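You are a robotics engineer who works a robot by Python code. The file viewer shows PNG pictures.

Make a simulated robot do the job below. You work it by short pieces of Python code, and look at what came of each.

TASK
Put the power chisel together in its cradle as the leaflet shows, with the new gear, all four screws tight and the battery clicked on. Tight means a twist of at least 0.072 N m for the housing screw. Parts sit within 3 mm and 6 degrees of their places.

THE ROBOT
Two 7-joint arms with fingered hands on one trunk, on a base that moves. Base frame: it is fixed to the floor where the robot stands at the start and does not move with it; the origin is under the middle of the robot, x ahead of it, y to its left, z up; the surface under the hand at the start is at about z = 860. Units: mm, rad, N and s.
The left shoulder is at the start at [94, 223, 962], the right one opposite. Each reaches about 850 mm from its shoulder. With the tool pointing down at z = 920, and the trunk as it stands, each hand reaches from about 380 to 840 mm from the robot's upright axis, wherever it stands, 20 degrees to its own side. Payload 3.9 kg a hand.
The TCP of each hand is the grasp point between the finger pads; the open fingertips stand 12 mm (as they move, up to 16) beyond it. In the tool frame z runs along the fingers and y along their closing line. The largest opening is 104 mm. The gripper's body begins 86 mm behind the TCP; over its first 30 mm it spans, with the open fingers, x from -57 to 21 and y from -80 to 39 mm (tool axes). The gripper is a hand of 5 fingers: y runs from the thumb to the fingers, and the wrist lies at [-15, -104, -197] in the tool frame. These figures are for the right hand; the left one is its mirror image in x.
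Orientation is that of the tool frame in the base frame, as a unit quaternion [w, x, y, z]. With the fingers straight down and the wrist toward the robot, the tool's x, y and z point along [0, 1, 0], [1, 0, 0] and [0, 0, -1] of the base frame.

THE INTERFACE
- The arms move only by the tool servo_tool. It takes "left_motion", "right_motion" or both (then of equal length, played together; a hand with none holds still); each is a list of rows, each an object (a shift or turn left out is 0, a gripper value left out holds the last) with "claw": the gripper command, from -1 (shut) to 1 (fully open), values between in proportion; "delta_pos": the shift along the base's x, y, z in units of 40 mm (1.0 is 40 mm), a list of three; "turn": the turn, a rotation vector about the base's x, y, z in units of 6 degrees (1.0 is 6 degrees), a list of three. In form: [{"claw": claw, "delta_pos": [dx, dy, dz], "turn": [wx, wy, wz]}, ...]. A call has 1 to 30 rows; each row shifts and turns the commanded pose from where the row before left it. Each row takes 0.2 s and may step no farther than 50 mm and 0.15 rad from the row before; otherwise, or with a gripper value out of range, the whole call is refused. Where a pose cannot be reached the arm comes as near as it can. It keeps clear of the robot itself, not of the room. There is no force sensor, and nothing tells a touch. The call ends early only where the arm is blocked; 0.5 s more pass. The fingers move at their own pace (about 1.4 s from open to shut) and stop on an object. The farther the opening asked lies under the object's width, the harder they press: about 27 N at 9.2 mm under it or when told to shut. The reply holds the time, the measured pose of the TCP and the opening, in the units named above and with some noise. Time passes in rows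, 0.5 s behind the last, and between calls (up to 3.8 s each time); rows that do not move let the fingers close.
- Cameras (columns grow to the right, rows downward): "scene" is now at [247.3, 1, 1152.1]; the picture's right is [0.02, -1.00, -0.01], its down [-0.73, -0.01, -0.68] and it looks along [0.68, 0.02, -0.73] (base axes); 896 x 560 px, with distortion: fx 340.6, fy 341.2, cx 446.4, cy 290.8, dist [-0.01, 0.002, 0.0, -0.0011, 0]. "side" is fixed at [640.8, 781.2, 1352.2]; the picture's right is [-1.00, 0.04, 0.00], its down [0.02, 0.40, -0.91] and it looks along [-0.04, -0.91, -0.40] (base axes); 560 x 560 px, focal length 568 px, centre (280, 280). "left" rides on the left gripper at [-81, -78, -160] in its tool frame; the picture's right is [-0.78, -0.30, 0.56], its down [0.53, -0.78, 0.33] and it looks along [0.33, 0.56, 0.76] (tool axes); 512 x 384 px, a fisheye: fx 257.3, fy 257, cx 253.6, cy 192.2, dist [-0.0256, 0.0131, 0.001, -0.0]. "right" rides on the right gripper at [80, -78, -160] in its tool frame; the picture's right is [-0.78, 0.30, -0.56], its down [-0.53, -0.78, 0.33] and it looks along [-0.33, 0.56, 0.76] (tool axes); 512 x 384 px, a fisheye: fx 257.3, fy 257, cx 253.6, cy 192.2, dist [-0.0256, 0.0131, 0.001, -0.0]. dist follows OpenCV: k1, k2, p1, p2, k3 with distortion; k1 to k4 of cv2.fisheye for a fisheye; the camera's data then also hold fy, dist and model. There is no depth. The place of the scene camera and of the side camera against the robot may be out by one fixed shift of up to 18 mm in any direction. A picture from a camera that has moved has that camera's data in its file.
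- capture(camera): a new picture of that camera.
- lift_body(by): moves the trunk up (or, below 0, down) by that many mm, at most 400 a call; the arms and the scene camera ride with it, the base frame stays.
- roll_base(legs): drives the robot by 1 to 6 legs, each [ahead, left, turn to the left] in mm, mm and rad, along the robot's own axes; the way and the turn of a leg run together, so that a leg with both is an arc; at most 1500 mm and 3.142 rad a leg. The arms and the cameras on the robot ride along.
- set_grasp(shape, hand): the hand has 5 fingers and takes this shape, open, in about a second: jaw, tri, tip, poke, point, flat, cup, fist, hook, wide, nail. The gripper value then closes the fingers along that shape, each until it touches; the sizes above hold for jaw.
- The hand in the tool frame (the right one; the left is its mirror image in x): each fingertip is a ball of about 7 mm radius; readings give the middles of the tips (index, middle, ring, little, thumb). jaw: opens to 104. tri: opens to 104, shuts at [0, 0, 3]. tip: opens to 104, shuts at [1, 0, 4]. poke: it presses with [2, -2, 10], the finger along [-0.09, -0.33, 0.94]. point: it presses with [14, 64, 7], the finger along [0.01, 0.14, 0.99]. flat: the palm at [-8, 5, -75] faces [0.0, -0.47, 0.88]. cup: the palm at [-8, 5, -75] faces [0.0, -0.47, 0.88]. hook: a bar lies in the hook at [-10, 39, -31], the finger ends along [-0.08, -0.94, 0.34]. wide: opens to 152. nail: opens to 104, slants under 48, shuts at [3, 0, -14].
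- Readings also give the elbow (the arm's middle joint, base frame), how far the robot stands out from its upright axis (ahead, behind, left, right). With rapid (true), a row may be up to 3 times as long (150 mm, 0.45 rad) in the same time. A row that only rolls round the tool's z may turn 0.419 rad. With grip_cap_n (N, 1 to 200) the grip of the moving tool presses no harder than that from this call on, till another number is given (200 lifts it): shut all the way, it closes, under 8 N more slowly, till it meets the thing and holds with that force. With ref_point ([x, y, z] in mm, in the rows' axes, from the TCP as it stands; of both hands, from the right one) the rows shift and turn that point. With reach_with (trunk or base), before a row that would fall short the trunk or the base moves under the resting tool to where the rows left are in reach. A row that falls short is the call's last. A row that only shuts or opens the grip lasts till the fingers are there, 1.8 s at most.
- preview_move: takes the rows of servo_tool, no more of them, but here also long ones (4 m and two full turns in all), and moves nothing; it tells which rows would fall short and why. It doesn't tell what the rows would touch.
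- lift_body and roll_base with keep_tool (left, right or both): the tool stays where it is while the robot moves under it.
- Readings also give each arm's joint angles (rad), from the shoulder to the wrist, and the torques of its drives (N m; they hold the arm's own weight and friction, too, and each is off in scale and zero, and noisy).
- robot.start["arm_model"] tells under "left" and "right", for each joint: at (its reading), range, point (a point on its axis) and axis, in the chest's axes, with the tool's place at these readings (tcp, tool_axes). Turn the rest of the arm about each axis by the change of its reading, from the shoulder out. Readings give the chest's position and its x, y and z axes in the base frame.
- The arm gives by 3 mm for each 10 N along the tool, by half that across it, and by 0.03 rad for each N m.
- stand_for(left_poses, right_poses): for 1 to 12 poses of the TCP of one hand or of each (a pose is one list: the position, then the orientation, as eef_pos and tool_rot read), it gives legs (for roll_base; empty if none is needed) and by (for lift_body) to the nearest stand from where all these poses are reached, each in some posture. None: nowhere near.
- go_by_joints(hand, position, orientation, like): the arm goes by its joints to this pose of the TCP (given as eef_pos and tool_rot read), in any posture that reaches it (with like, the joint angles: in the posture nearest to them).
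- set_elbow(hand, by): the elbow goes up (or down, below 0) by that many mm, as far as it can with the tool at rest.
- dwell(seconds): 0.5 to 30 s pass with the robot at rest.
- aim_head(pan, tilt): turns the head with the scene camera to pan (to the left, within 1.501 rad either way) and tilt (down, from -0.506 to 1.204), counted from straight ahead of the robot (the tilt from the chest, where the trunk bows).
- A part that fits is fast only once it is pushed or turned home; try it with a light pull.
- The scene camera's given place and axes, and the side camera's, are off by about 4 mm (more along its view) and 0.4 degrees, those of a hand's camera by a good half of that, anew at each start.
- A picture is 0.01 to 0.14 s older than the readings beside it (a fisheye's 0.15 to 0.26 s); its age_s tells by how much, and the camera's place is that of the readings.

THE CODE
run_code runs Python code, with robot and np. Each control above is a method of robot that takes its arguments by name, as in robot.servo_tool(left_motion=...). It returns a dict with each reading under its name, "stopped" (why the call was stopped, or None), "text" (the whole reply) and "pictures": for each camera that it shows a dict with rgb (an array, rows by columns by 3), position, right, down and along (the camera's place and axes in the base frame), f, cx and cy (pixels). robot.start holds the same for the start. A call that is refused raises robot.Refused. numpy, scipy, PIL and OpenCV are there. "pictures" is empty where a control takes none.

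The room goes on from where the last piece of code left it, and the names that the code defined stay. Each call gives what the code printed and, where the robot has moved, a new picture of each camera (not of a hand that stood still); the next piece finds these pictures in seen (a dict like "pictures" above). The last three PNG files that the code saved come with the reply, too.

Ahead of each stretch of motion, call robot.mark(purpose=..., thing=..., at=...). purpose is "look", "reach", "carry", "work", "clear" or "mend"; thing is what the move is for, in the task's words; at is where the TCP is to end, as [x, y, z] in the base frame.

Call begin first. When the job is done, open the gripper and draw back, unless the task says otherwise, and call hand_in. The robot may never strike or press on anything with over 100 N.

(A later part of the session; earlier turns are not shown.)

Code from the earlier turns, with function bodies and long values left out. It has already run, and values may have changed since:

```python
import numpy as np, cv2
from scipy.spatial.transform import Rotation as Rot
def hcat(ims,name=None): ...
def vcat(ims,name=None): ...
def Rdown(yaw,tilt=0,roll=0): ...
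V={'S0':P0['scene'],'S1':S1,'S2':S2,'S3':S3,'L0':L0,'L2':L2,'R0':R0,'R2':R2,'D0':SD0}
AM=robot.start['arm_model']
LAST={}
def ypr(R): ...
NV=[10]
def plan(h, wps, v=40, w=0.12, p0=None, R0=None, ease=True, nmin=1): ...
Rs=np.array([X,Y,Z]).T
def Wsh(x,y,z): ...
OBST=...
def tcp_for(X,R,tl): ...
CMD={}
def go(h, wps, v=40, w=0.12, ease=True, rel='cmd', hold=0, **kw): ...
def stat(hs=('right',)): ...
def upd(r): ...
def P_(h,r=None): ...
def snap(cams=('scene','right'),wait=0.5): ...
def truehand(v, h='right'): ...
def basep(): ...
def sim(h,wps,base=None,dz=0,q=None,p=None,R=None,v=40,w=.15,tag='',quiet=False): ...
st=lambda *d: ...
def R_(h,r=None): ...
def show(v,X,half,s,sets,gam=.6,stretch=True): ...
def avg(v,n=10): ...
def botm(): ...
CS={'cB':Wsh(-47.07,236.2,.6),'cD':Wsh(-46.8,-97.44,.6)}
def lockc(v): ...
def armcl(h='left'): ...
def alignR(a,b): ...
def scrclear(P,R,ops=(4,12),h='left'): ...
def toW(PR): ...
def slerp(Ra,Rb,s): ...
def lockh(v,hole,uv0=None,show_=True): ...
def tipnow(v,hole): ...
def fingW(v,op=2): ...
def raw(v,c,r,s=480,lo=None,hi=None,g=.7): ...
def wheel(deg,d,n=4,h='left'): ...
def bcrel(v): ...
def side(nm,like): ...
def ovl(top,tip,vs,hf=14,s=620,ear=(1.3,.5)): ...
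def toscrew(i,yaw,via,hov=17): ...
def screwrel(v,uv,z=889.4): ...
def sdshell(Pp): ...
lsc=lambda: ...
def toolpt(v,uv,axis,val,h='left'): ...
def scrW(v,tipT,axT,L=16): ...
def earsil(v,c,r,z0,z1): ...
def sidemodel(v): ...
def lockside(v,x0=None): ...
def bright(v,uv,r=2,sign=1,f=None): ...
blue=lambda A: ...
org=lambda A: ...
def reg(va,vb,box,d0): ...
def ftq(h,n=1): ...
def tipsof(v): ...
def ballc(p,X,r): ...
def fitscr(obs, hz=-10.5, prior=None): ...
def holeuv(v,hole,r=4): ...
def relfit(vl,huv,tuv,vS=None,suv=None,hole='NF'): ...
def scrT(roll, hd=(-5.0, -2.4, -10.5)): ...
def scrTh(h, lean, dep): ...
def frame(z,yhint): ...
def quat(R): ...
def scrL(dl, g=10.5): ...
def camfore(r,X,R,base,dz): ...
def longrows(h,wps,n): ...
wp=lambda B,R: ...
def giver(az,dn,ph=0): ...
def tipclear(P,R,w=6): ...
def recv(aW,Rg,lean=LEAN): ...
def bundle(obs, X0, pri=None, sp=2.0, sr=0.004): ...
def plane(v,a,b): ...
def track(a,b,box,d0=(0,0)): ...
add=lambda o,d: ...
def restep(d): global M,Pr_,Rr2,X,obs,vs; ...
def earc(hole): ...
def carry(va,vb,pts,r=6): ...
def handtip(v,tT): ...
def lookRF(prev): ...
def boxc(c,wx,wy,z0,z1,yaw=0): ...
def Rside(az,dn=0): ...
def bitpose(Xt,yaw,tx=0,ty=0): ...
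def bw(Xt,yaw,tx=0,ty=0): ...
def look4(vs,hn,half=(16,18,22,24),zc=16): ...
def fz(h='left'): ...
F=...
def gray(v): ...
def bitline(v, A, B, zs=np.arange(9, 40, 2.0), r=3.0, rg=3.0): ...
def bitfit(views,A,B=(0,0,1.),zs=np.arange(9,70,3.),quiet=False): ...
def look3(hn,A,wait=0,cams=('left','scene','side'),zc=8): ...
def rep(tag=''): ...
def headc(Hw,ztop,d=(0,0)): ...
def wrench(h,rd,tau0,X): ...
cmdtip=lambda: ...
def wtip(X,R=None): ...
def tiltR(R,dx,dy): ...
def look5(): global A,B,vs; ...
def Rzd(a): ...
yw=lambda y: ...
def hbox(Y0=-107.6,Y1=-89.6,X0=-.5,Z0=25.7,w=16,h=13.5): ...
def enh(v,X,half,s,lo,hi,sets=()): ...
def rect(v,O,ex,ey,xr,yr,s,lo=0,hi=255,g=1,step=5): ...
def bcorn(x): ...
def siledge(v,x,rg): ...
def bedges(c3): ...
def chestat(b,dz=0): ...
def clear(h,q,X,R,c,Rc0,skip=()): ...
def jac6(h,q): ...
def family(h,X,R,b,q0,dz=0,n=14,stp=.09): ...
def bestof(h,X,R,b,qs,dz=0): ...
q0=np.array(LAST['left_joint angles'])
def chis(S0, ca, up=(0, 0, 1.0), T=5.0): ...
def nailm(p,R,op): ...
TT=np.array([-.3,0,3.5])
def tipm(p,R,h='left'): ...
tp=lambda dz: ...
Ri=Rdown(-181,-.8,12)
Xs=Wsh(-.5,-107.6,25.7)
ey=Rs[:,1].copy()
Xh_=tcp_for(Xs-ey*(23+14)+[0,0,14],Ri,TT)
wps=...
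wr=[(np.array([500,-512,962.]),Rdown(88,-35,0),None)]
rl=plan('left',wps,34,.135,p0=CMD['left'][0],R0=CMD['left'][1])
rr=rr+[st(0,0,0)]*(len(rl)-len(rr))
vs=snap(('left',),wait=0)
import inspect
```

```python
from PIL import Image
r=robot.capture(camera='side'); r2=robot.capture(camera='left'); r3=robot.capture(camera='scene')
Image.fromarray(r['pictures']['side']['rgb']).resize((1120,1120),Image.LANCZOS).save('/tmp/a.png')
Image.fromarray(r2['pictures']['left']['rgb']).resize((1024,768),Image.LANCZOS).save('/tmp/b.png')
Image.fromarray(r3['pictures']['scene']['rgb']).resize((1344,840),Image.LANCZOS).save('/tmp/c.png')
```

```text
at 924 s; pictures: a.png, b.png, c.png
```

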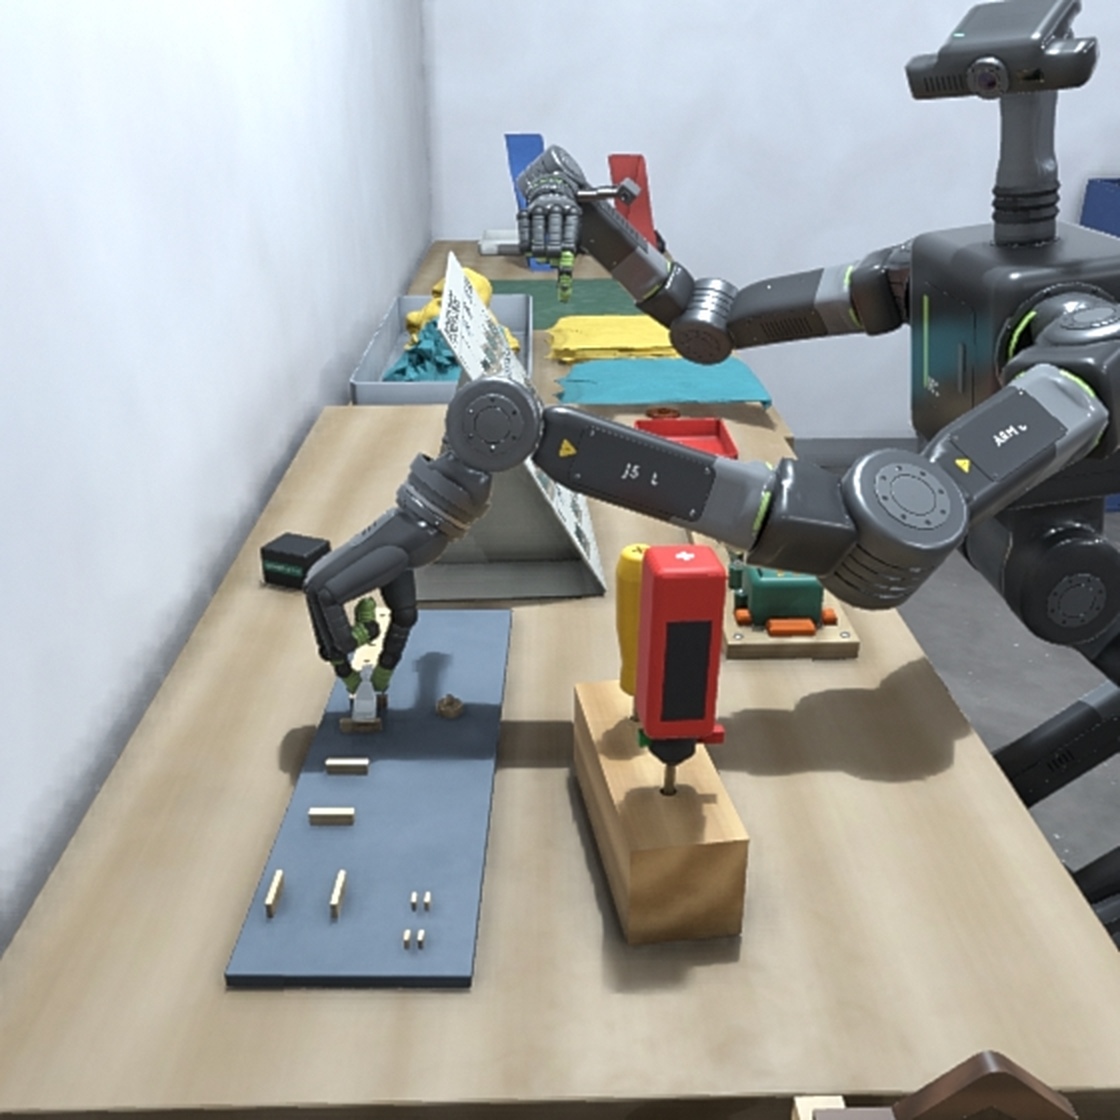

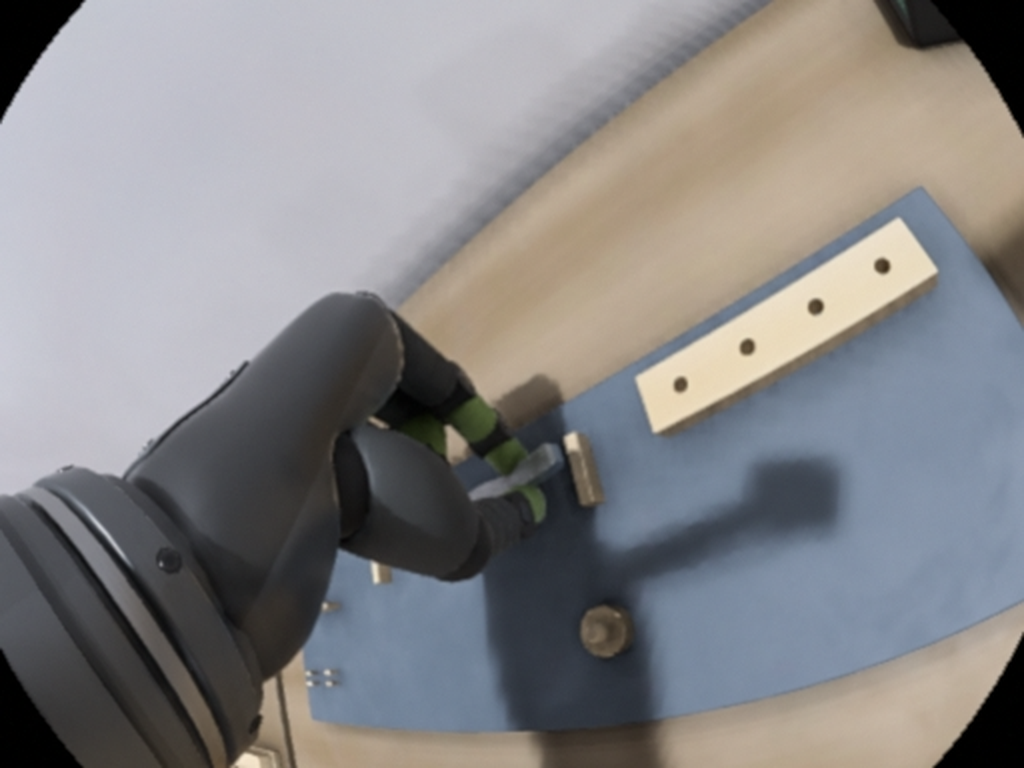

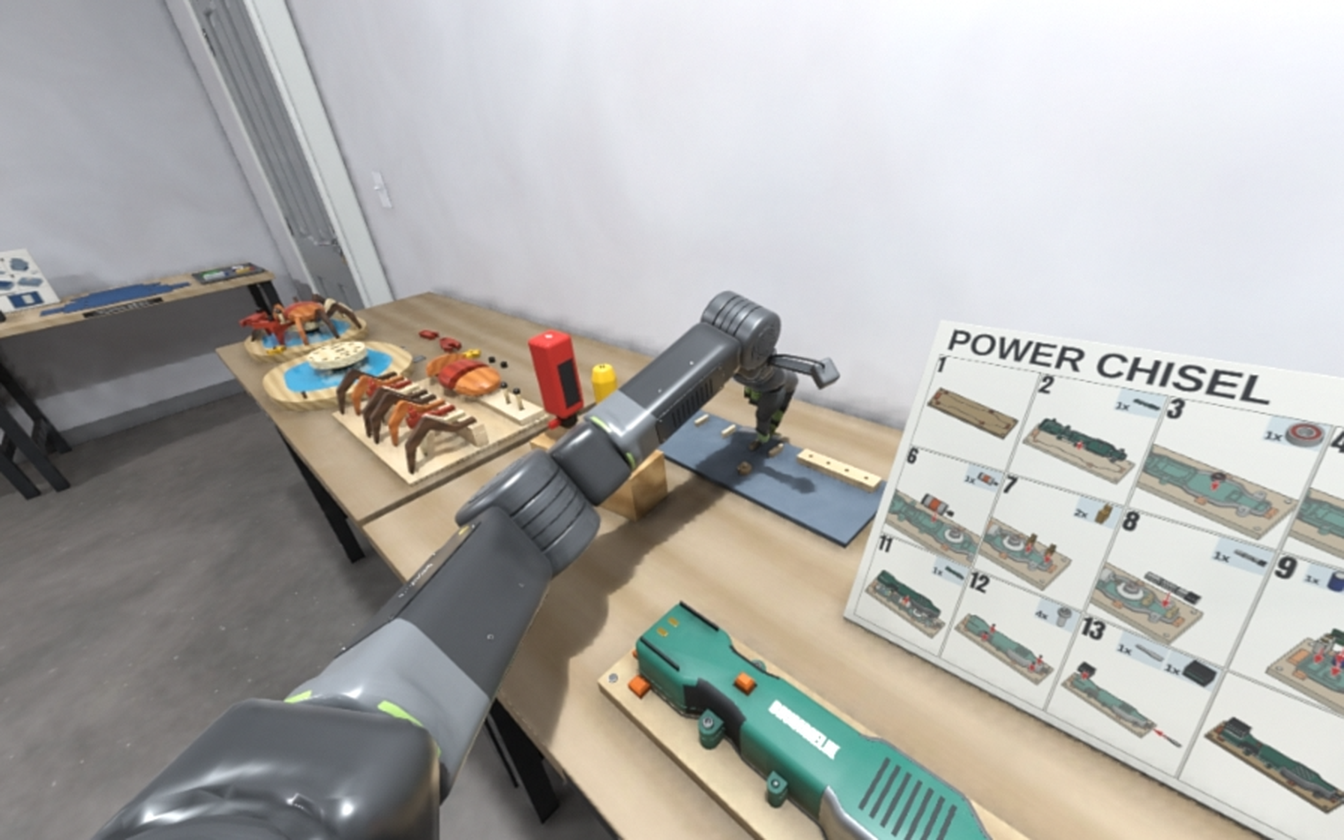

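```python
stat(['left']); print(LAST['left_elbow'], LAST['right_elbow'], basep(), LAST['left_opening'])
for k,v in OBST.items(): print(k,np.round(v[0]),np.round(v[1]),v[2])
q0=np.array(LAST['left_joint angles'])
F=family('left',CMD['left'][0],CMD['left'][1],basep(),q0)
for o in F: print(o['k'],o['m'],o['j'],o['cl'],o['el'],o['q'].round(2))
print(np.array(AM['left']['range']).round(2))
print('goal')
F2=family('left',wps[-1][0],wps[-1][1],basep(),np.array([1.6,0.15,-1.4,1.6,2.13,-1.6,-1.75]))
for o in F2: print(o['k'],o['m'],o['j'],o['cl'],o['el'],o['q'].round(2))
```

```text
left t 924.1 [764.24  20.7  904.26] ypr [ 5.94 -0.89  9.84] open 6.8 q [ 1.38  0.71 -0.8   1.    0.76 -1.26  0.16] m-c [ 0.28 -0.36  1.46]
[365.4, 9.2, 1017.3] [365.0, -833.0, 990.2] [  69.1 -417.    -0. ] 6.8
leafL [ 565 -205  860] [ 708 -204 1122] 0
leafB [ 745 -285  860] [ 690 -285 1080] 0
leafT [ 708 -204 1122] [ 718 -616 1125] 0
ydrv [565 127 930] [ 566.  130. 1043.] 16
block [558 120 895] [552 215 895] 48
tool [ 406. -120.  893.] [ 401. -379.  893.] 40
rdrv [555. 211. 950.] [ 553  211 1070] 28
wall [1950 -600 1050] [1950  300 1050] 1000
leafS [ 735 -212  865] [ 712 -208 1110] 0
-13 0.41 2 (6, 'tool', 'upper') [ 431. -176.  990.] [ 1.37  0.01  0.75  0.99 -0.55 -1.34 -0.62]
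-12 0.46 2 (-5, 'tool', 'upper') [ 427. -163.  980.] [ 1.33  0.06  0.64  0.99 -0.45 -1.37 -0.56]
-11 0.51 2 (-15, 'tool', 'upper') [ 422. -148.  972.] [ 1.3   0.11  0.52  0.99 -0.35 -1.4  -0.5 ]
-10 0.57 2 (-22, 'tool', 'upper') [ 417. -133.  965.] [ 1.27  0.16  0.41  0.99 -0.24 -1.42 -0.43]
-9 0.58 6 (-27, 'tool', 'upper') [ 411. -117.  961.] [ 1.25  0.22  0.29  0.99 -0.13 -1.43 -0.37]
-8 0.57 6 (-26, 'tool', 'upper') [ 406. -100.  959.] [ 1.24  0.28  0.18  0.99 -0.03 -1.43 -0.3 ]
-7 0.58 6 (-19, 'tool', 'upper') [400. -84. 960.] [ 1.23  0.34  0.06  0.99  0.08 -1.43 -0.24]
-6 0.58 6 (-8, 'tool', 'upper') [395. -68. 962.] [ 1.23  0.4  -0.05  0.99  0.18 -1.42 -0.17]
-5 0.6 6 (6, 'tool', 'upper') [389. -53. 967.] [ 1.24  0.46 -0.17  0.99  0.29 -1.41 -0.11]
-4 0.62 6 (22, 'tool', 'upper') [384. -38. 974.] [ 1.25  0.51 -0.29  0.99  0.39 -1.39 -0.05]
-3 0.64 6 (38, 'tool', 'upper') [380. -25. 983.] [ 1.27  0.57 -0.42  0.99  0.49 -1.36  0.01]
-2 0.68 6 (54, 'tool', 'upper') [375. -13. 993.] [ 1.3   0.62 -0.54  0.99  0.58 -1.33  0.06]
-1 0.71 6 (69, 'tool', 'upper') [ 371.   -3. 1004.] [ 1.34  0.66 -0.67  0.99  0.67 -1.3   0.11]
0 0.75 6 (72, 'ydrv', 'fore') [ 368.    6. 1016.] [ 1.39  0.7  -0.8   0.99  0.76 -1.26  0.15]
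1 0.79 6 (70, 'ydrv', 'fore') [ 365.   13. 1028.] [ 1.44  0.73 -0.94  0.99  0.84 -1.22  0.19]
2 0.83 6 (70, 'ydrv', 'fore') [ 363.   19. 1041.] [ 1.5   0.76 -1.07  0.99  0.93 -1.18  0.23]
3 0.87 6 (70, 'ydrv', 'fore') [ 361.   23. 1054.] [ 1.56  0.78 -1.21  0.99  1.01 -1.14  0.26]
4 0.92 6 (70, 'ydrv', 'fore') [ 360.   26. 1068.] [ 1.62  0.79 -1.35  0.99  1.08 -1.09  0.29]
5 0.95 4 (71, 'ydrv', 'fore') [ 359.   27. 1081.] [ 1.69  0.8  -1.49  0.99  1.16 -1.05  0.32]
6 0.94 3 (73, 'ydrv', 'fore') [ 358.   28. 1094.] [ 1.76  0.8  -1.63  0.99  1.24 -1.    0.34]
7 0.8 3 (76, 'ydrv', 'fore') [ 358.   26. 1108.] [ 1.82  0.8  -1.77  0.99  1.32 -0.95  0.35]
8 0.66 3 (78, 'ydrv', 'fore') [ 359.   24. 1121.] [ 1.89  0.78 -1.9   0.99  1.4  -0.9   0.37]
9 0.53 3 (81, 'ydrv', 'fore') [ 360.   20. 1134.] [ 1.95  0.76 -2.04  0.99  1.49 -0.85  0.38]
10 0.39 3 (85, 'ydrv', 'fore') [ 361.   15. 1147.] [ 2.    0.74 -2.17  0.99  1.58 -0.8   0.38]
11 0.26 3 (88, 'ydrv', 'fore') [ 363.    9. 1159.] [ 2.06  0.71 -2.3   0.99  1.67 -0.75  0.37]
12 0.14 3 (90, 'leafL', 'cam') [ 365.    1. 1171.] [ 2.1   0.68 -2.43  0.99  1.78 -0.69  0.36]
13 0.02 3 (90, 'leafL', 'cam') [ 368.   -8. 1182.] [ 2.14  0.64 -2.54  0.99  1.89 -0.64  0.34]
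[[-1.15  2.97]
 [-0.4   2.57]
 [-2.57  2.57]
 [ 0.03  2.51]
 [-2.86  2.86]
 [-2.01  2.01]
 [-3.    3.  ]]
goal
-13 0.0 6 (-24, 'tool', 'upper') [ 422. -193.  962.] [ 1.29  0.05 -0.96  1.62  1.89 -2.01 -1.54]
-12 0.0 6 (-24, 'tool', 'upper') [ 422. -193.  962.] [ 1.29  0.05 -0.96  1.62  1.89 -2.01 -1.54]
-11 0.0 6 (-24, 'tool', 'upper') [ 422. -193.  962.] [ 1.29  0.05 -0.96  1.62  1.89 -2.01 -1.54]
-10 0.0 6 (-24, 'tool', 'upper') [ 422. -193.  962.] [ 1.29  0.05 -0.96  1.62  1.89 -2.01 -1.54]
-9 0.0 6 (-24, 'tool', 'upper') [ 422. -193.  962.] [ 1.29  0.05 -0.96  1.62  1.89 -2.01 -1.54]
-8 0.0 6 (-24, 'tool', 'upper') [ 422. -193.  962.] [ 1.29  0.05 -0.96  1.62  1.89 -2.01 -1.54]
-7 0.0 6 (-24, 'tool', 'upper') [ 422. -193.  962.] [ 1.29  0.05 -0.96  1.62  1.89 -2.01 -1.54]
-6 0.0 6 (-24, 'tool', 'upper') [ 422. -193.  962.] [ 1.29  0.05 -0.96  1.62  1.89 -2.01 -1.54]
-5 0.0 6 (-24, 'tool', 'upper') [ 422. -193.  962.] [ 1.29  0.05 -0.96  1.62  1.89 -2.01 -1.54]
-4 0.02 6 (-20, 'tool', 'upper') [ 423. -190.  966.] [ 1.3   0.06 -0.97  1.62  1.91 -1.99 -1.54]
-3 0.11 6 (3, 'tool', 'upper') [ 430. -175.  988.] [ 1.38  0.11 -1.07  1.62  1.98 -1.9  -1.58]
-2 0.19 6 (28, 'tool', 'upper') [ 435. -164. 1012.] [ 1.46  0.15 -1.17  1.62  2.05 -1.82 -1.62]
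-1 0.27 6 (52, 'tool', 'upper') [ 439. -155. 1037.] [ 1.54  0.18 -1.27  1.62  2.12 -1.73 -1.67]
0 0.35 6 (64, 'tool', 'palm') [ 441. -149. 1062.] [ 1.63  0.2  -1.38  1.62  2.2  -1.66 -1.72]
1 0.42 6 (64, 'tool', 'palm') [ 441. -145. 1088.] [ 1.71  0.21 -1.48  1.62  2.27 -1.59 -1.78]
2 0.49 6 (64, 'tool', 'palm') [ 439. -144. 1113.] [ 1.8   0.21 -1.59  1.62  2.35 -1.52 -1.84]
3 0.43 5 (64, 'tool', 'palm') [ 436. -146. 1138.] [ 1.88  0.21 -1.69  1.62  2.43 -1.46 -1.9 ]
4 0.34 5 (64, 'tool', 'palm') [ 431. -150. 1162.] [ 1.96  0.19 -1.79  1.62  2.52 -1.41 -1.97]
5 0.25 5 (64, 'tool', 'palm') [ 425. -156. 1186.] [ 2.04  0.17 -1.89  1.62  2.61 -1.36 -2.05]
6 0.16 5 (64, 'tool', 'palm') [ 418. -165. 1208.] [ 2.12  0.15 -1.98  1.62  2.71 -1.32 -2.13]
7 0.06 5 (64, 'tool', 'palm') [ 409. -175. 1228.] [ 2.19  0.11 -2.07  1.62  2.8  -1.29 -2.21]
8 0.0 5 (64, 'tool', 'palm') [ 404. -182. 1239.] [ 2.23  0.09 -2.12  1.62  2.86 -1.27 -2.26]
9 0.0 5 (64, 'tool', 'palm') [ 404. -182. 1239.] [ 2.23  0.09 -2.12  1.62  2.86 -1.27 -2.26]
10 0.0 5 (64, 'tool', 'palm') [ 404. -182. 1239.] [ 2.23  0.09 -2.12  1.62  2.86 -1.27 -2.26]
11 0.0 5 (64, 'tool', 'palm') [ 404. -182. 1239.] [ 2.23  0.09 -2.12  1.62  2.86 -1.27 -2.26]
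12 0.0 5 (64, 'tool', 'palm') [ 404. -182. 1239.] [ 2.23  0.09 -2.12  1.62  2.86 -1.27 -2.26]
13 0.0 5 (64, 'tool', 'palm') [ 404. -182. 1239.] [ 2.23  0.09 -2.12  1.62  2.86 -1.27 -2.26]
at 924 s; pictures: none, as the robot has not moved
```

```python
for o in F:
    if o['k'] in (0,2,3,4,5,6,7):
        sim('left',wps,q=o['q'],tag='k%d el %s'%(o['k'],o['el']))
qr0=np.array(LAST['right_joint angles'])
Fr=family('right',CMD['right'][0],CMD['right'][1],basep(),qr0)
for o in Fr: print(o['k'],o['m'],o['j'],o['cl'],o['el'],o['q'].round(2))
pr=CMD['right'][0].copy(); Rr=CMD['right'][1].copy()
for x in rr:
    pr=pr+40*np.array(x.get('delta_pos',[0,0,0])); Rr=Rot.from_rotvec(np.radians(6*np.array(x.get('turn',[0,0,0])))).as_matrix()@Rr
print(pr,ypr(Rr),len(rr),len(rl))
```

```text
k0 el [ 368.    6. 1016.] rows 24 ikerr 0.000 margin (0.03, 6, 23) {'leafL': (49, 'tips', 8), 'tool': (-18, 'upper', 23)} q [ 1.31  0.07 -0.98  1.62  1.91 -1.98 -1.55] elbow [ 424. -188.  968.]
k2 el [ 363.   19. 1041.] rows 24 ikerr 0.000 margin (0.15, 6, 23) {'leafL': (49, 'tips', 8), 'tool': (17, 'upper', 23)} q [ 1.42  0.13 -1.13  1.62  2.02 -1.85 -1.6 ] elbow [ 433. -169. 1001.]
k3 el [ 361.   23. 1054.] rows 24 ikerr 0.000 margin (0.21, 6, 23) {'leafL': (49, 'tips', 8), 'tool': (34, 'upper', 23)} q [ 1.48  0.16 -1.2   1.62  2.07 -1.79 -1.64] elbow [ 436. -161. 1019.]
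k4 el [ 360.   26. 1068.] rows 24 ikerr 0.000 margin (0.27, 6, 23) {'leafL': (49, 'tips', 8), 'tool': (39, 'tips', 23)} q [ 1.54  0.18 -1.27  1.62  2.12 -1.73 -1.67] elbow [ 439. -155. 1037.]
k5 el [ 359.   27. 1081.] rows 24 ikerr 0.000 margin (0.33, 6, 23) {'leafL': (49, 'tips', 8), 'tool': (39, 'tips', 23)} q [ 1.6   0.19 -1.35  1.62  2.17 -1.68 -1.71] elbow [ 440. -150. 1055.]
k6 el [ 358.   28. 1094.] rows 24 ikerr 0.000 margin (0.38, 6, 23) {'leafL': (49, 'tips', 8), 'tool': (39, 'tips', 23)} q [ 1.66  0.2  -1.42  1.62  2.23 -1.63 -1.74] elbow [ 441. -147. 1073.]
k7 el [ 358.   26. 1108.] rows 24 ikerr 0.000 margin (0.43, 6, 23) {'leafL': (49, 'tips', 8), 'tool': (39, 'tips', 23)} q [ 1.72  0.21 -1.49  1.62  2.28 -1.58 -1.78] elbow [ 440. -145. 1090.]
-13 0.0 6 (80, 'leafT', 'little') [ 406. -725.  958.] [ 1.23  0.25  0.16  1.38  1.57 -2.01 -0.67]
-12 0.0 6 (80, 'leafT', 'little') [ 406. -725.  958.] [ 1.23  0.25  0.16  1.38  1.57 -2.01 -0.67]
-11 0.0 6 (80, 'leafT', 'little') [ 406. -725.  958.] [ 1.23  0.25  0.16  1.38  1.57 -2.01 -0.67]
-10 0.0 6 (80, 'leafT', 'little') [ 406. -725.  958.] [ 1.23  0.25  0.16  1.38  1.57 -2.01 -0.67]
-9 0.0 6 (80, 'leafT', 'little') [ 406. -725.  958.] [ 1.23  0.25  0.16  1.38  1.57 -2.01 -0.67]
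-8 0.0 6 (80, 'leafT', 'little') [ 406. -725.  958.] [ 1.23  0.25  0.16  1.38  1.57 -2.01 -0.67]
-7 0.0 6 (80, 'leafT', 'little') [ 406. -725.  958.] [ 1.23  0.25  0.16  1.38  1.57 -2.01 -0.67]
-6 0.0 6 (80, 'leafT', 'little') [ 406. -725.  958.] [ 1.23  0.25  0.16  1.38  1.57 -2.01 -0.67]
-5 0.02 6 (80, 'leafT', 'little') [ 405. -729.  958.] [ 1.23  0.27  0.14  1.38  1.59 -1.99 -0.67]
-4 0.1 6 (80, 'leafT', 'little') [ 397. -752.  959.] [ 1.22  0.35  0.04  1.38  1.69 -1.9  -0.68]
-3 0.19 6 (80, 'leafT', 'little') [ 389. -774.  963.] [ 1.22  0.42 -0.06  1.38  1.78 -1.82 -0.69]
-2 0.27 6 (80, 'leafT', 'little') [ 381. -795.  971.] [ 1.23  0.5  -0.16  1.38  1.87 -1.74 -0.72]
-1 0.35 6 (80, 'leafT', 'little') [ 373. -814.  980.] [ 1.25  0.58 -0.27  1.38  1.96 -1.66 -0.74]
0 0.42 6 (80, 'leafT', 'little') [ 365. -831.  992.] [ 1.28  0.65 -0.38  1.38  2.05 -1.59 -0.78]
1 0.48 6 (80, 'leafT', 'little') [ 357. -846. 1005.] [ 1.32  0.71 -0.5   1.38  2.13 -1.52 -0.81]
2 0.54 6 (80, 'leafT', 'little') [ 350. -859. 1019.] [ 1.37  0.77 -0.62  1.38  2.22 -1.46 -0.86]
3 0.56 5 (80, 'leafT', 'little') [ 344. -869. 1033.] [ 1.42  0.82 -0.74  1.38  2.3  -1.41 -0.9 ]
4 0.48 5 (80, 'leafT', 'little') [ 338. -878. 1048.] [ 1.49  0.86 -0.86  1.38  2.38 -1.36 -0.95]
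5 0.4 5 (80, 'leafT', 'little') [ 332. -884. 1063.] [ 1.56  0.89 -0.99  1.38  2.46 -1.32 -0.99]
6 0.32 5 (80, 'leafT', 'little') [ 328. -889. 1078.] [ 1.63  0.92 -1.12  1.38  2.54 -1.29 -1.04]
7 0.24 5 (80, 'leafT', 'little') [ 323. -893. 1092.] [ 1.71  0.94 -1.25  1.38  2.62 -1.26 -1.09]
8 0.17 5 (80, 'leafT', 'little') [ 319. -895. 1106.] [ 1.79  0.95 -1.38  1.38  2.69 -1.24 -1.14]
9 0.09 5 (80, 'leafT', 'little') [ 316. -896. 1120.] [ 1.88  0.96 -1.51  1.38  2.77 -1.22 -1.19]
10 0.02 5 (80, 'leafT', 'little') [ 313. -896. 1134.] [ 1.96  0.96 -1.64  1.38  2.85 -1.2  -1.24]
11 0.0 5 (80, 'leafT', 'little') [ 312. -896. 1137.] [ 1.98  0.96 -1.66  1.38  2.86 -1.2  -1.25]
12 0.0 5 (80, 'leafT', 'little') [ 312. -896. 1137.] [ 1.98  0.96 -1.66  1.38  2.86 -1.2  -1.25]
13 0.0 5 (80, 'leafT', 'little') [ 312. -896. 1137.] [ 1.98  0.96 -1.66  1.38  2.86 -1.2  -1.25]
[ 500. -512.  962.] [ 88. -35.   0.] 28 28
at 924 s; pictures: none, as the robot has not moved
```

```python
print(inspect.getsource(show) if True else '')
def campose(h,p,R):
    s=1 if h=='right' else -1
    return p+R@np.array([80*s,-78,-160.]), R@np.array([-.33*s,.56,.76])
for tgt,Rt in (((500,-512,962),Rdown(88,-35,0)),((510,-520,975),Rdown(88,-35,0)),((520,-500,965),Rdown(110,-35,0)),((530,-480,960),Rdown(125,-30,0)),((500,-520,980),Rdown(88,-20,0))):
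    cp,al=campose('right',np.array(tgt,float),Rt); d=Xs-cp
    print(tgt,np.round(ypr(Rt)),'cam',cp.round(),'dist %.0f el %.0f az %.0f off-axis %.0f'%(np.linalg.norm(d),np.degrees(np.arcsin(-d[2]/np.linalg.norm(d))),np.degrees(np.arctan2(-d[1],-d[0])),np.degrees(np.arccos(al@d/np.linalg.norm(d)))))
    for o in Fr:
        if o['k'] in (0,4): sim('right',[(np.array(tgt,float),Rt,None)],q=o['q'],tag='   k%d'%o['k'])
```

```text
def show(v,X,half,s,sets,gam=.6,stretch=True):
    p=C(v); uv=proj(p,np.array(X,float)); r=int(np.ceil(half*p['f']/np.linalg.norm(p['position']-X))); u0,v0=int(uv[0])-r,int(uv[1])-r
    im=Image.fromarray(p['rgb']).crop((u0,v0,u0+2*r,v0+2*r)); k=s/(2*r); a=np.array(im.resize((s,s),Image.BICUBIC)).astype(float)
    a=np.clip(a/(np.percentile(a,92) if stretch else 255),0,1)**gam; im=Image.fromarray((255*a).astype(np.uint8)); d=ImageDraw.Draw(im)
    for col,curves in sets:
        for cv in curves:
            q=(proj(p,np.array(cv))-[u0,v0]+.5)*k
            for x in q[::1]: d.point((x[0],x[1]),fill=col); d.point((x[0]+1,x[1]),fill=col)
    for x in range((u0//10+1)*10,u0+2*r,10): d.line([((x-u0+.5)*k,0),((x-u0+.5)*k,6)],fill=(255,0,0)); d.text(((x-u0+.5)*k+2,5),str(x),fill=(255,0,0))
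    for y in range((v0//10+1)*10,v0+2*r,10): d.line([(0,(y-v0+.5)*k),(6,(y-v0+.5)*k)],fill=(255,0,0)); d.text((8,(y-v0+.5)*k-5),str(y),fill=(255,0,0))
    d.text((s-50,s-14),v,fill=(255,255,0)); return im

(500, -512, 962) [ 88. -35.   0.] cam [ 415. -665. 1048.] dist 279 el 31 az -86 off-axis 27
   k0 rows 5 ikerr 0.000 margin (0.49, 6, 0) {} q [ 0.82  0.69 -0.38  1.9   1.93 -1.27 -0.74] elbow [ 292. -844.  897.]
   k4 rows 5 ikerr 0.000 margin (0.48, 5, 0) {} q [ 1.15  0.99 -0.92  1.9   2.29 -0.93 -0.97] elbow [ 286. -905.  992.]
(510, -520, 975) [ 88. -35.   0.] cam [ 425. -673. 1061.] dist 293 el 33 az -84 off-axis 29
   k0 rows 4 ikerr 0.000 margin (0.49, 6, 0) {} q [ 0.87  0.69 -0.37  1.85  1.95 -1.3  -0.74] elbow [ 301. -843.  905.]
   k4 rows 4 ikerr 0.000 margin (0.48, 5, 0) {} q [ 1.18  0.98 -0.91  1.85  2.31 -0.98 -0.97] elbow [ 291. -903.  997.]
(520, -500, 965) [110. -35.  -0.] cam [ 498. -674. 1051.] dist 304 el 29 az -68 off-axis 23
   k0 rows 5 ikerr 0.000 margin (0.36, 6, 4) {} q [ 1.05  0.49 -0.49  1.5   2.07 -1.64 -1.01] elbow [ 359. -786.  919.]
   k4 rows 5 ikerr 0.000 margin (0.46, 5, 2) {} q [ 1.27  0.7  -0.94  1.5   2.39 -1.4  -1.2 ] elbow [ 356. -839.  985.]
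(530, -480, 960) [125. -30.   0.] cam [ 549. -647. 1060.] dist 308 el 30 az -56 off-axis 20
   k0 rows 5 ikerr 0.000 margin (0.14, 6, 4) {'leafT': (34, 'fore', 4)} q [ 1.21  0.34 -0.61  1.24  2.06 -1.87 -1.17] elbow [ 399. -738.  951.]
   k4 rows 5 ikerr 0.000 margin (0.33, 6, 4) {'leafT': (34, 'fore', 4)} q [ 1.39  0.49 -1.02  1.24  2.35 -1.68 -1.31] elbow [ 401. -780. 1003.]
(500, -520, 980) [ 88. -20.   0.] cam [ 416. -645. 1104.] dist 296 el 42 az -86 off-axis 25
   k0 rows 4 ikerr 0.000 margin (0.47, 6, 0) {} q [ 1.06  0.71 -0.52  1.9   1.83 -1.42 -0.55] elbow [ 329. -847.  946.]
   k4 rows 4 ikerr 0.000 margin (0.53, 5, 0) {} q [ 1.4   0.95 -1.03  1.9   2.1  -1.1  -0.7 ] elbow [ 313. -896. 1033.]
at 924 s; pictures: none, as the robot has not moved
```

```python
robot.mark(purpose='carry',thing='chisel',at=[400,-450,904])
upd(robot.set_elbow(hand='left',by=62)); print(LAST['left_elbow'],LAST['left_opening'],np.round(LAST['left_joint angles'],2))
upd(robot.aim_head(pan=0.0,tilt=1.0))
stat(['left'])
sim('left',wps)
print(wps[0][2] if len(wps[0])>2 else None)
```

```text
[357.1, 28.1, 1075.4] 6.7 [ 1.67  0.81 -1.43  1.    1.13 -1.07  0.32]
left t 927.0 [764.72  20.49 904.04] ypr [ 5.94 -0.88  9.84] open 6.7 q [ 1.67  0.81 -1.43  1.    1.13 -1.07  0.32] m-c [ 0.76 -0.57  1.25]
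 rows 24 ikerr 0.000 margin (0.3, 6, 23) {'leafL': (49, 'tips', 8), 'tool': (39, 'tips', 23)} q [ 1.58  0.19 -1.31  1.63  2.15 -1.7  -1.69] elbow [ 440. -152. 1046.]
None
at 927 s; pictures: scene, side
```

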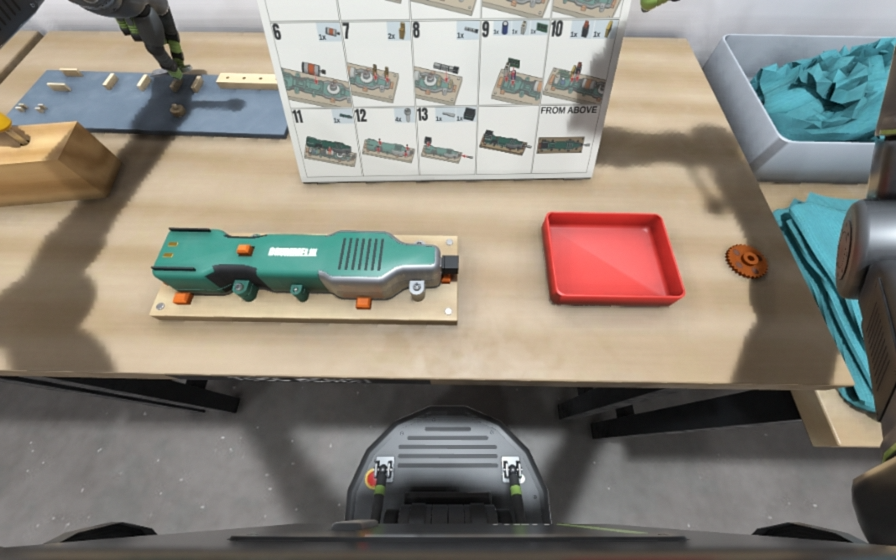

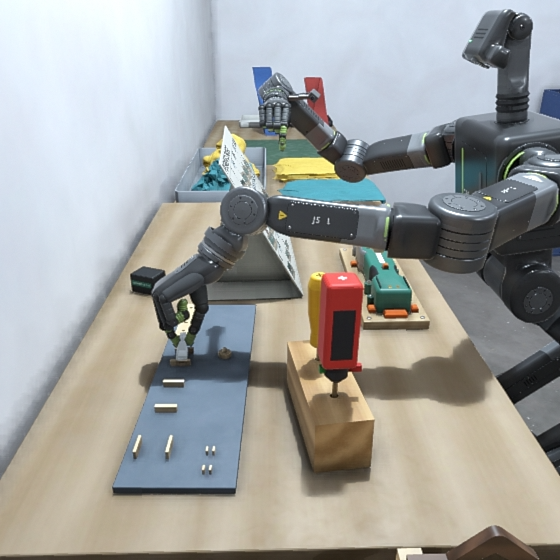

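```python
snap(['scene'],0)
print(NV)
```

```text
views ['S326']
[327]
at 927 s; pictures: none, as the robot has not moved
```

```python
avg('S326',10)
w_=[(w[0],w[1],None) for w in wps[:4]]+[(np.array([400.,-462,950]),Rdown(-180,-.8,12),None)]
sim('left',w_)
rows=plan('left',w_,36,.14,p0=CMD['left'][0],R0=CMD['left'][1]); print(len(rows))
print(robot.preview_move(left_motion=rows[:30])['text'][:200])
```

```text
rows 23 ikerr 0.000 margin (0.28, 6, 22) {'leafL': (48, 'tips', 8), 'tool': (32, 'tips', 20)} q [ 1.62  0.19 -1.28  1.62  2.2  -1.72 -1.65] elbow [ 442. -152. 1062.]
26
every row is in reach
left fingertips at the last pose, as now bent (base frame): [[393.0, -462.0, 946.0], [403.0, -459.0, 1008.0], [407.0, -473.0, 1019.0], [408.0, -484.0, 1026.0], [411.0, -463.0, 94
at 927 s; pictures: scene, side
```

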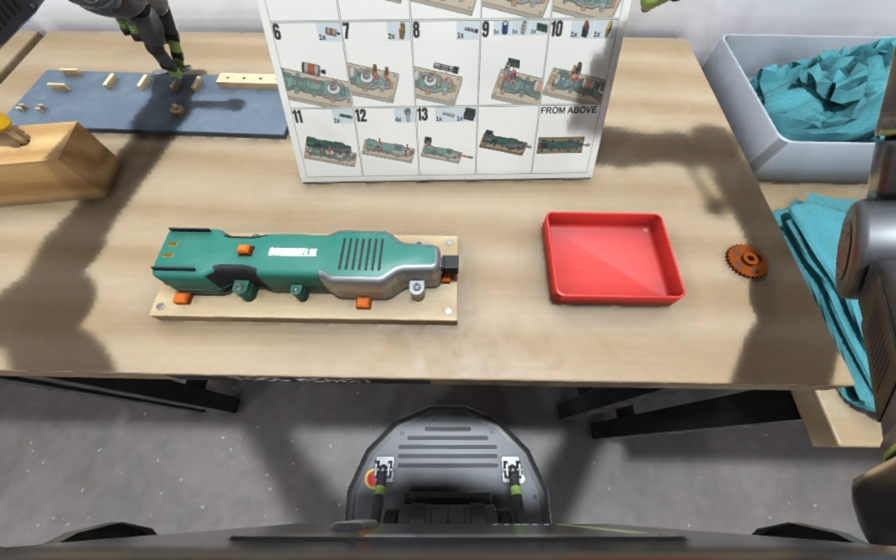

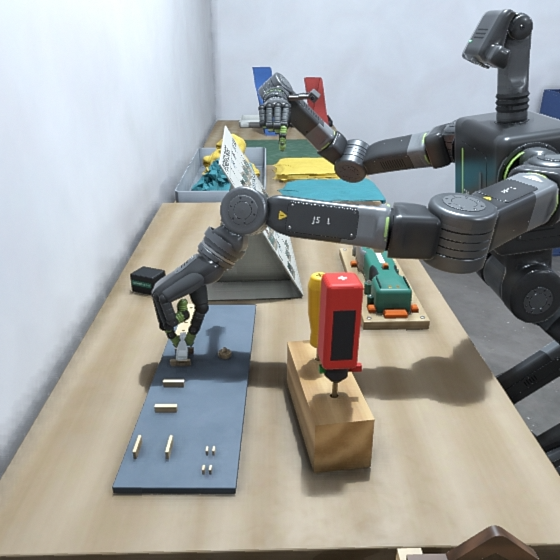

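```python
go('left',w_,v=36,w=.14); stat(['left']); print(LAST['left_elbow'],armcl('left'))
snap(['scene','left','right'],0.5)
```

```text
rows 26 err [-0.64 -2.01 -0.3 ] [ 0.12 -0.14  0.12] meas-cmd [-0.64 -2.01 -0.3 ] [ 0.12 -0.14  0.12]
left t 933.3 [ 399.36 -464.01  949.7 ] ypr [179.95  -0.64  11.88] open 6.7 q [ 1.64  0.19 -1.29  1.62  2.21 -1.71 -1.65] m-c [-0.64 -2.01 -0.3 ]
[442.9, -150.9, 1065.4] [(80, 'tool', 'upper'), (89, 'tool', 'fore')]
views ['S327', 'L327', 'R327']
at 934 s; pictures: scene, left, side
```

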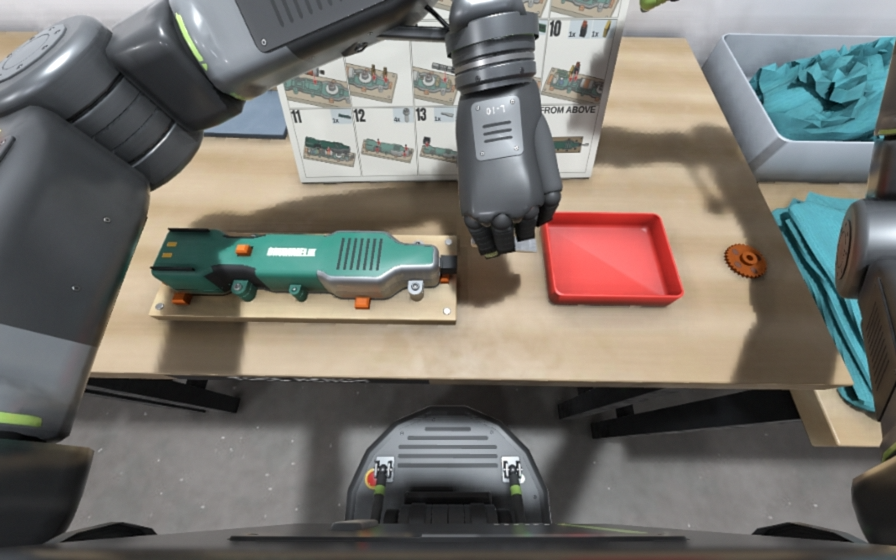

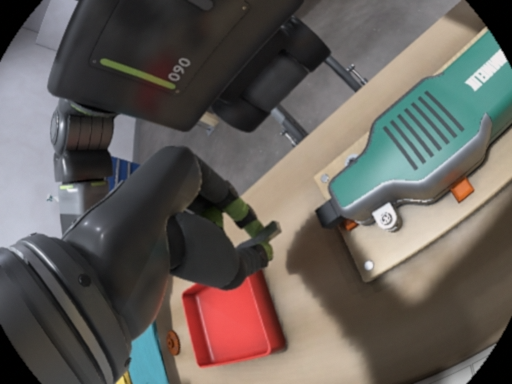

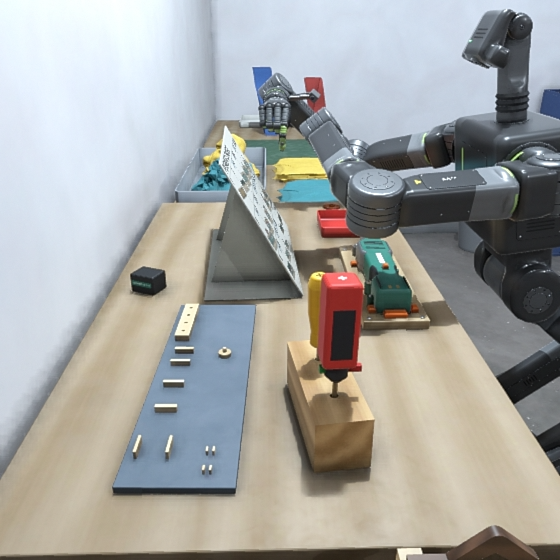

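```python
for v in ('S327','L327','R327'): avg(v,10)
pL,RL=V['L327']['left_P'],V['L327']['left_R']
Xp=pL+RL@TT
print(Xp)
ims=[enh('S327',Xp+[0,10,-20],75,640,20,230,[]),enh('L327',Xp+[0,15,-20],60,640,10,200,[]),enh('R327',Xp+[0,10,-20],75,640,10,220,[])]
hcat(ims).save('/tmp/a.png')
Image.fromarray(V['R327']['rgb']).resize((1024,768),Image.LANCZOS).save('/tmp/b.png')
```

```text
[ 399.4  -464.33  946.12]
at 934 s; pictures: a.png, b.png
```

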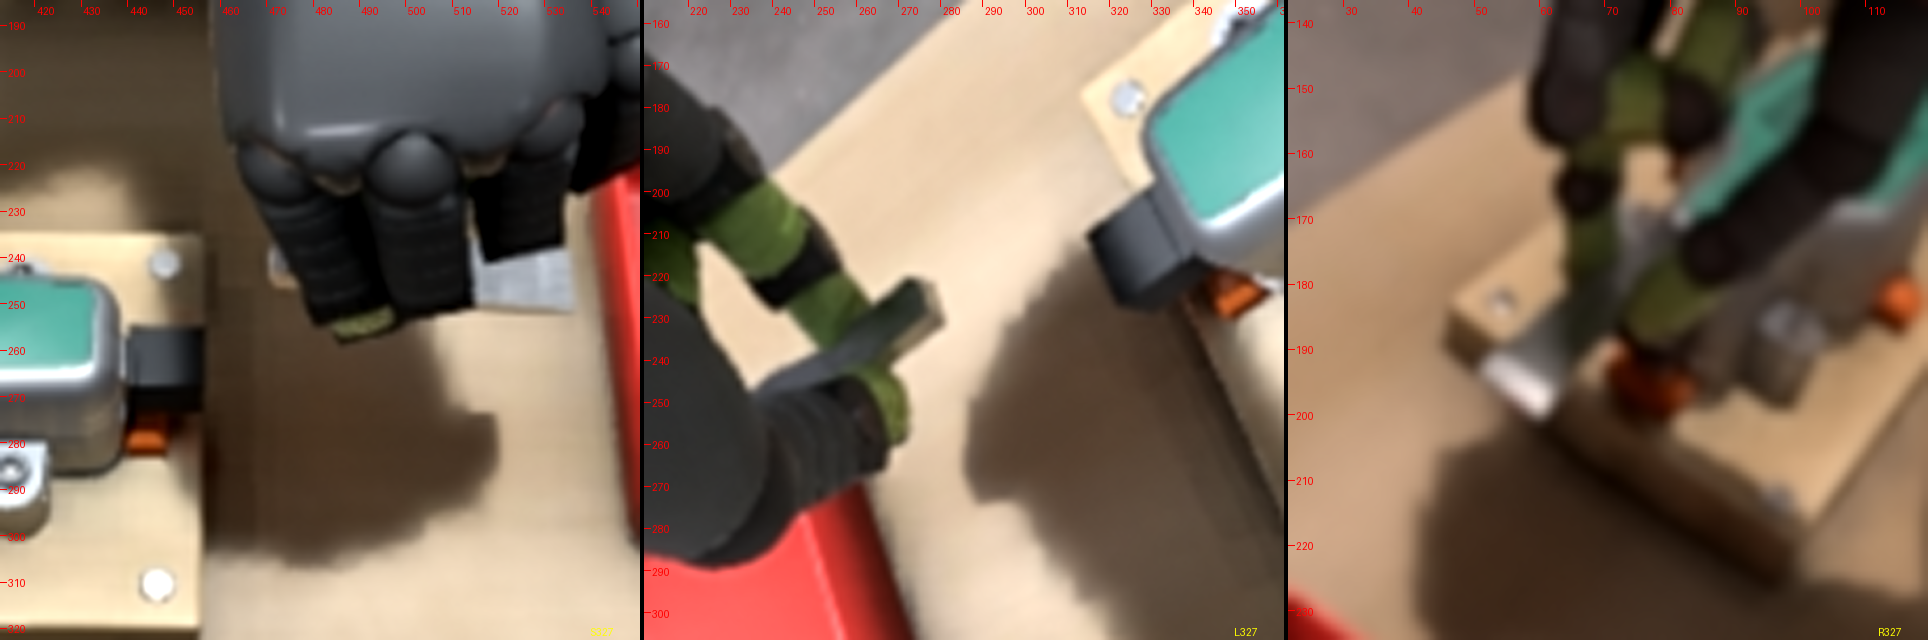

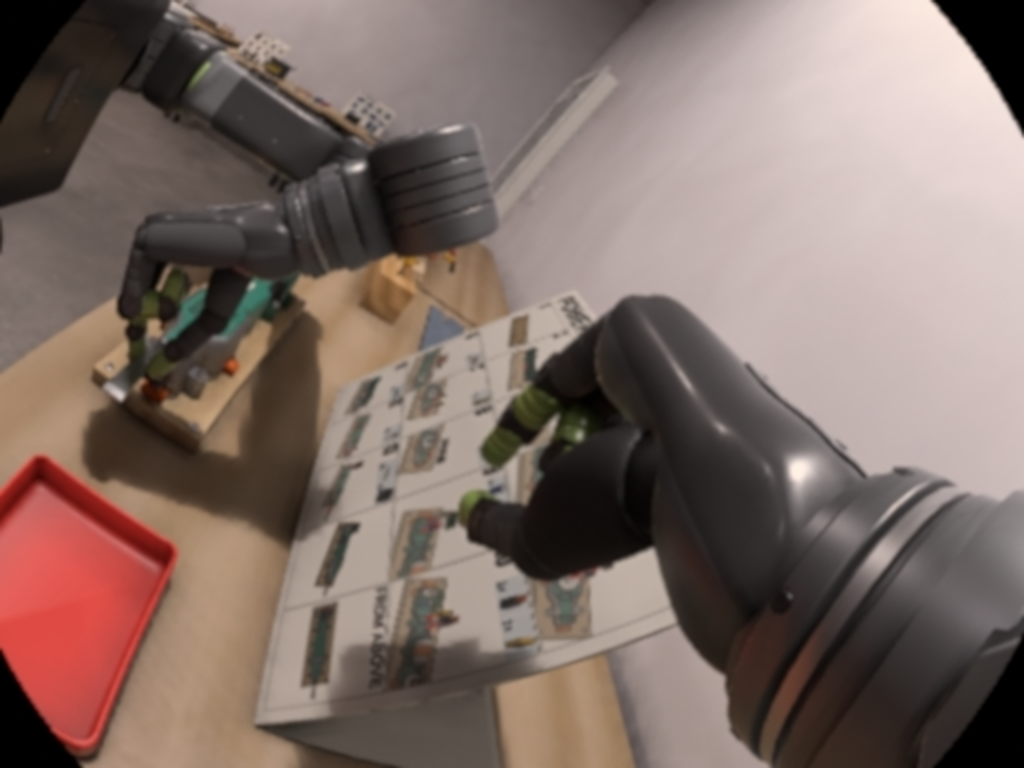

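```python
print(CS)
for v in ('S326','S327','L327','R327'):
    try: lockc(v)
    except Exception as e: print(v,'fail',e)
```

```text
{'cB': array([359.77, -82.44, 878.6 ]), 'cD': array([ 353.8 , -416.02,  878.6 ]), 'cC': array([ 448.19, -417.45,  878.6 ])}
S326 3 holes; px before [-0.1 -0.1  0.4  0.1  0.2 -0.1] after [-0.2 -0.   0.3  0.1  0.  -0.1]
[ 0.15  0.   -0.18 -0.   -0.   -0.  ]
S327 3 holes; px before [-0.1 -0.1  0.3 -0.  -0.  -0.2] after [-0.1 -0.   0.2  0.1 -0.1 -0.1]
[ 0.09 -0.03 -0.12 -0.   -0.    0.  ]
L327 2 holes; px before [-1.1  0.6 -0.9  0.7] after [-0.1  0.   0.1  0. ]
[-0.69  0.4  -0.14  0.    0.    0.  ]
R327 2 holes; px before [ 0.3  0.1  0.8 -0.3] after [-0.2  0.2  0.2 -0.2]
[ 0.48 -0.14  0.16 -0.   -0.    0.  ]
at 934 s; pictures: none, as the robot has not moved
```

```python
pT,RT=truehand('L327','left'); print(pT,ypr(RT))
Xp=pT+RT@TT
ca0=np.array([0,-1.,0]); S0=Xp-ca0*22.5
def ovl(S0,ca,up,vs,ctr,half=(45,40,50),s=640,hi=(230,200,220)):
    sets=[((255,255,0),chis(S0,ca,up,5.5)),((0,255,255),hbox())]
    return hcat([enh(v,ctr,h_,s,5,hh,sets) for v,h_,hh in zip(vs,half,hi)])
ovl(S0,ca0,(0,0,1),('S327','L327','R327'),Xp+[0,5,-12],half=(55,45,55)).save('/tmp/a.png')
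```

```text
[ 399.71 -464.76  950.25] [-179.97   -0.68   11.93]
at 934 s; pictures: a.png
```

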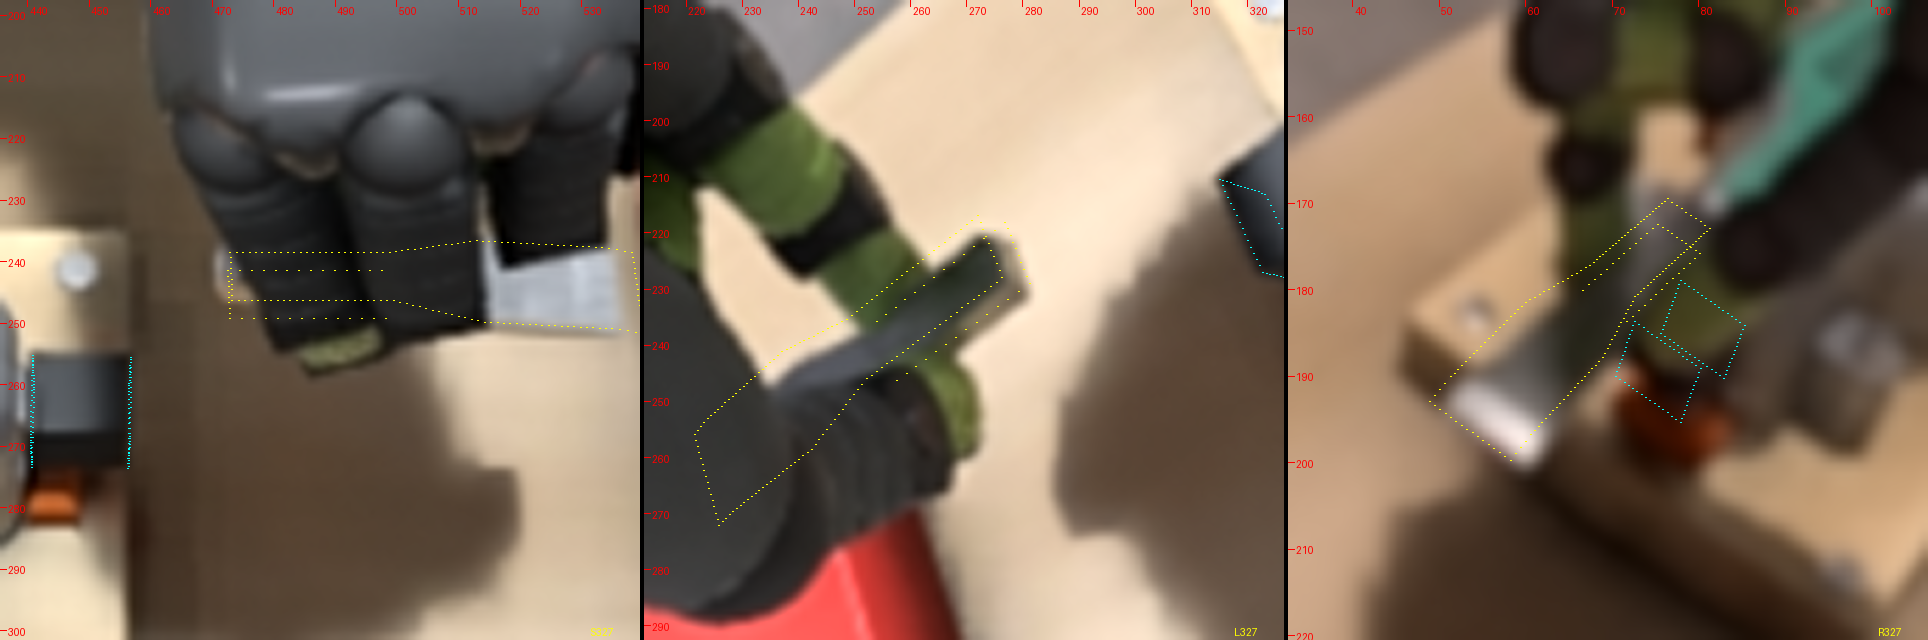

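```python
E0=Xp+[0,23,0]; E1=Xp+[0,-43,0]
a=hcat([enh('L327',E0+[0,-5,0],16,620,20,230),enh('S327',E0,16,620,20,200),enh('R327',E0,22,620,20,160)])
b=hcat([enh('L327',Xp+[0,-8,0],22,620,20,200),enh('S327',E1,18,620,60,240),enh('R327',E1,22,620,20,230)])
vcat([a,b]).save('/tmp/a.png')
```

```text
at 934 s; pictures: a.png
```

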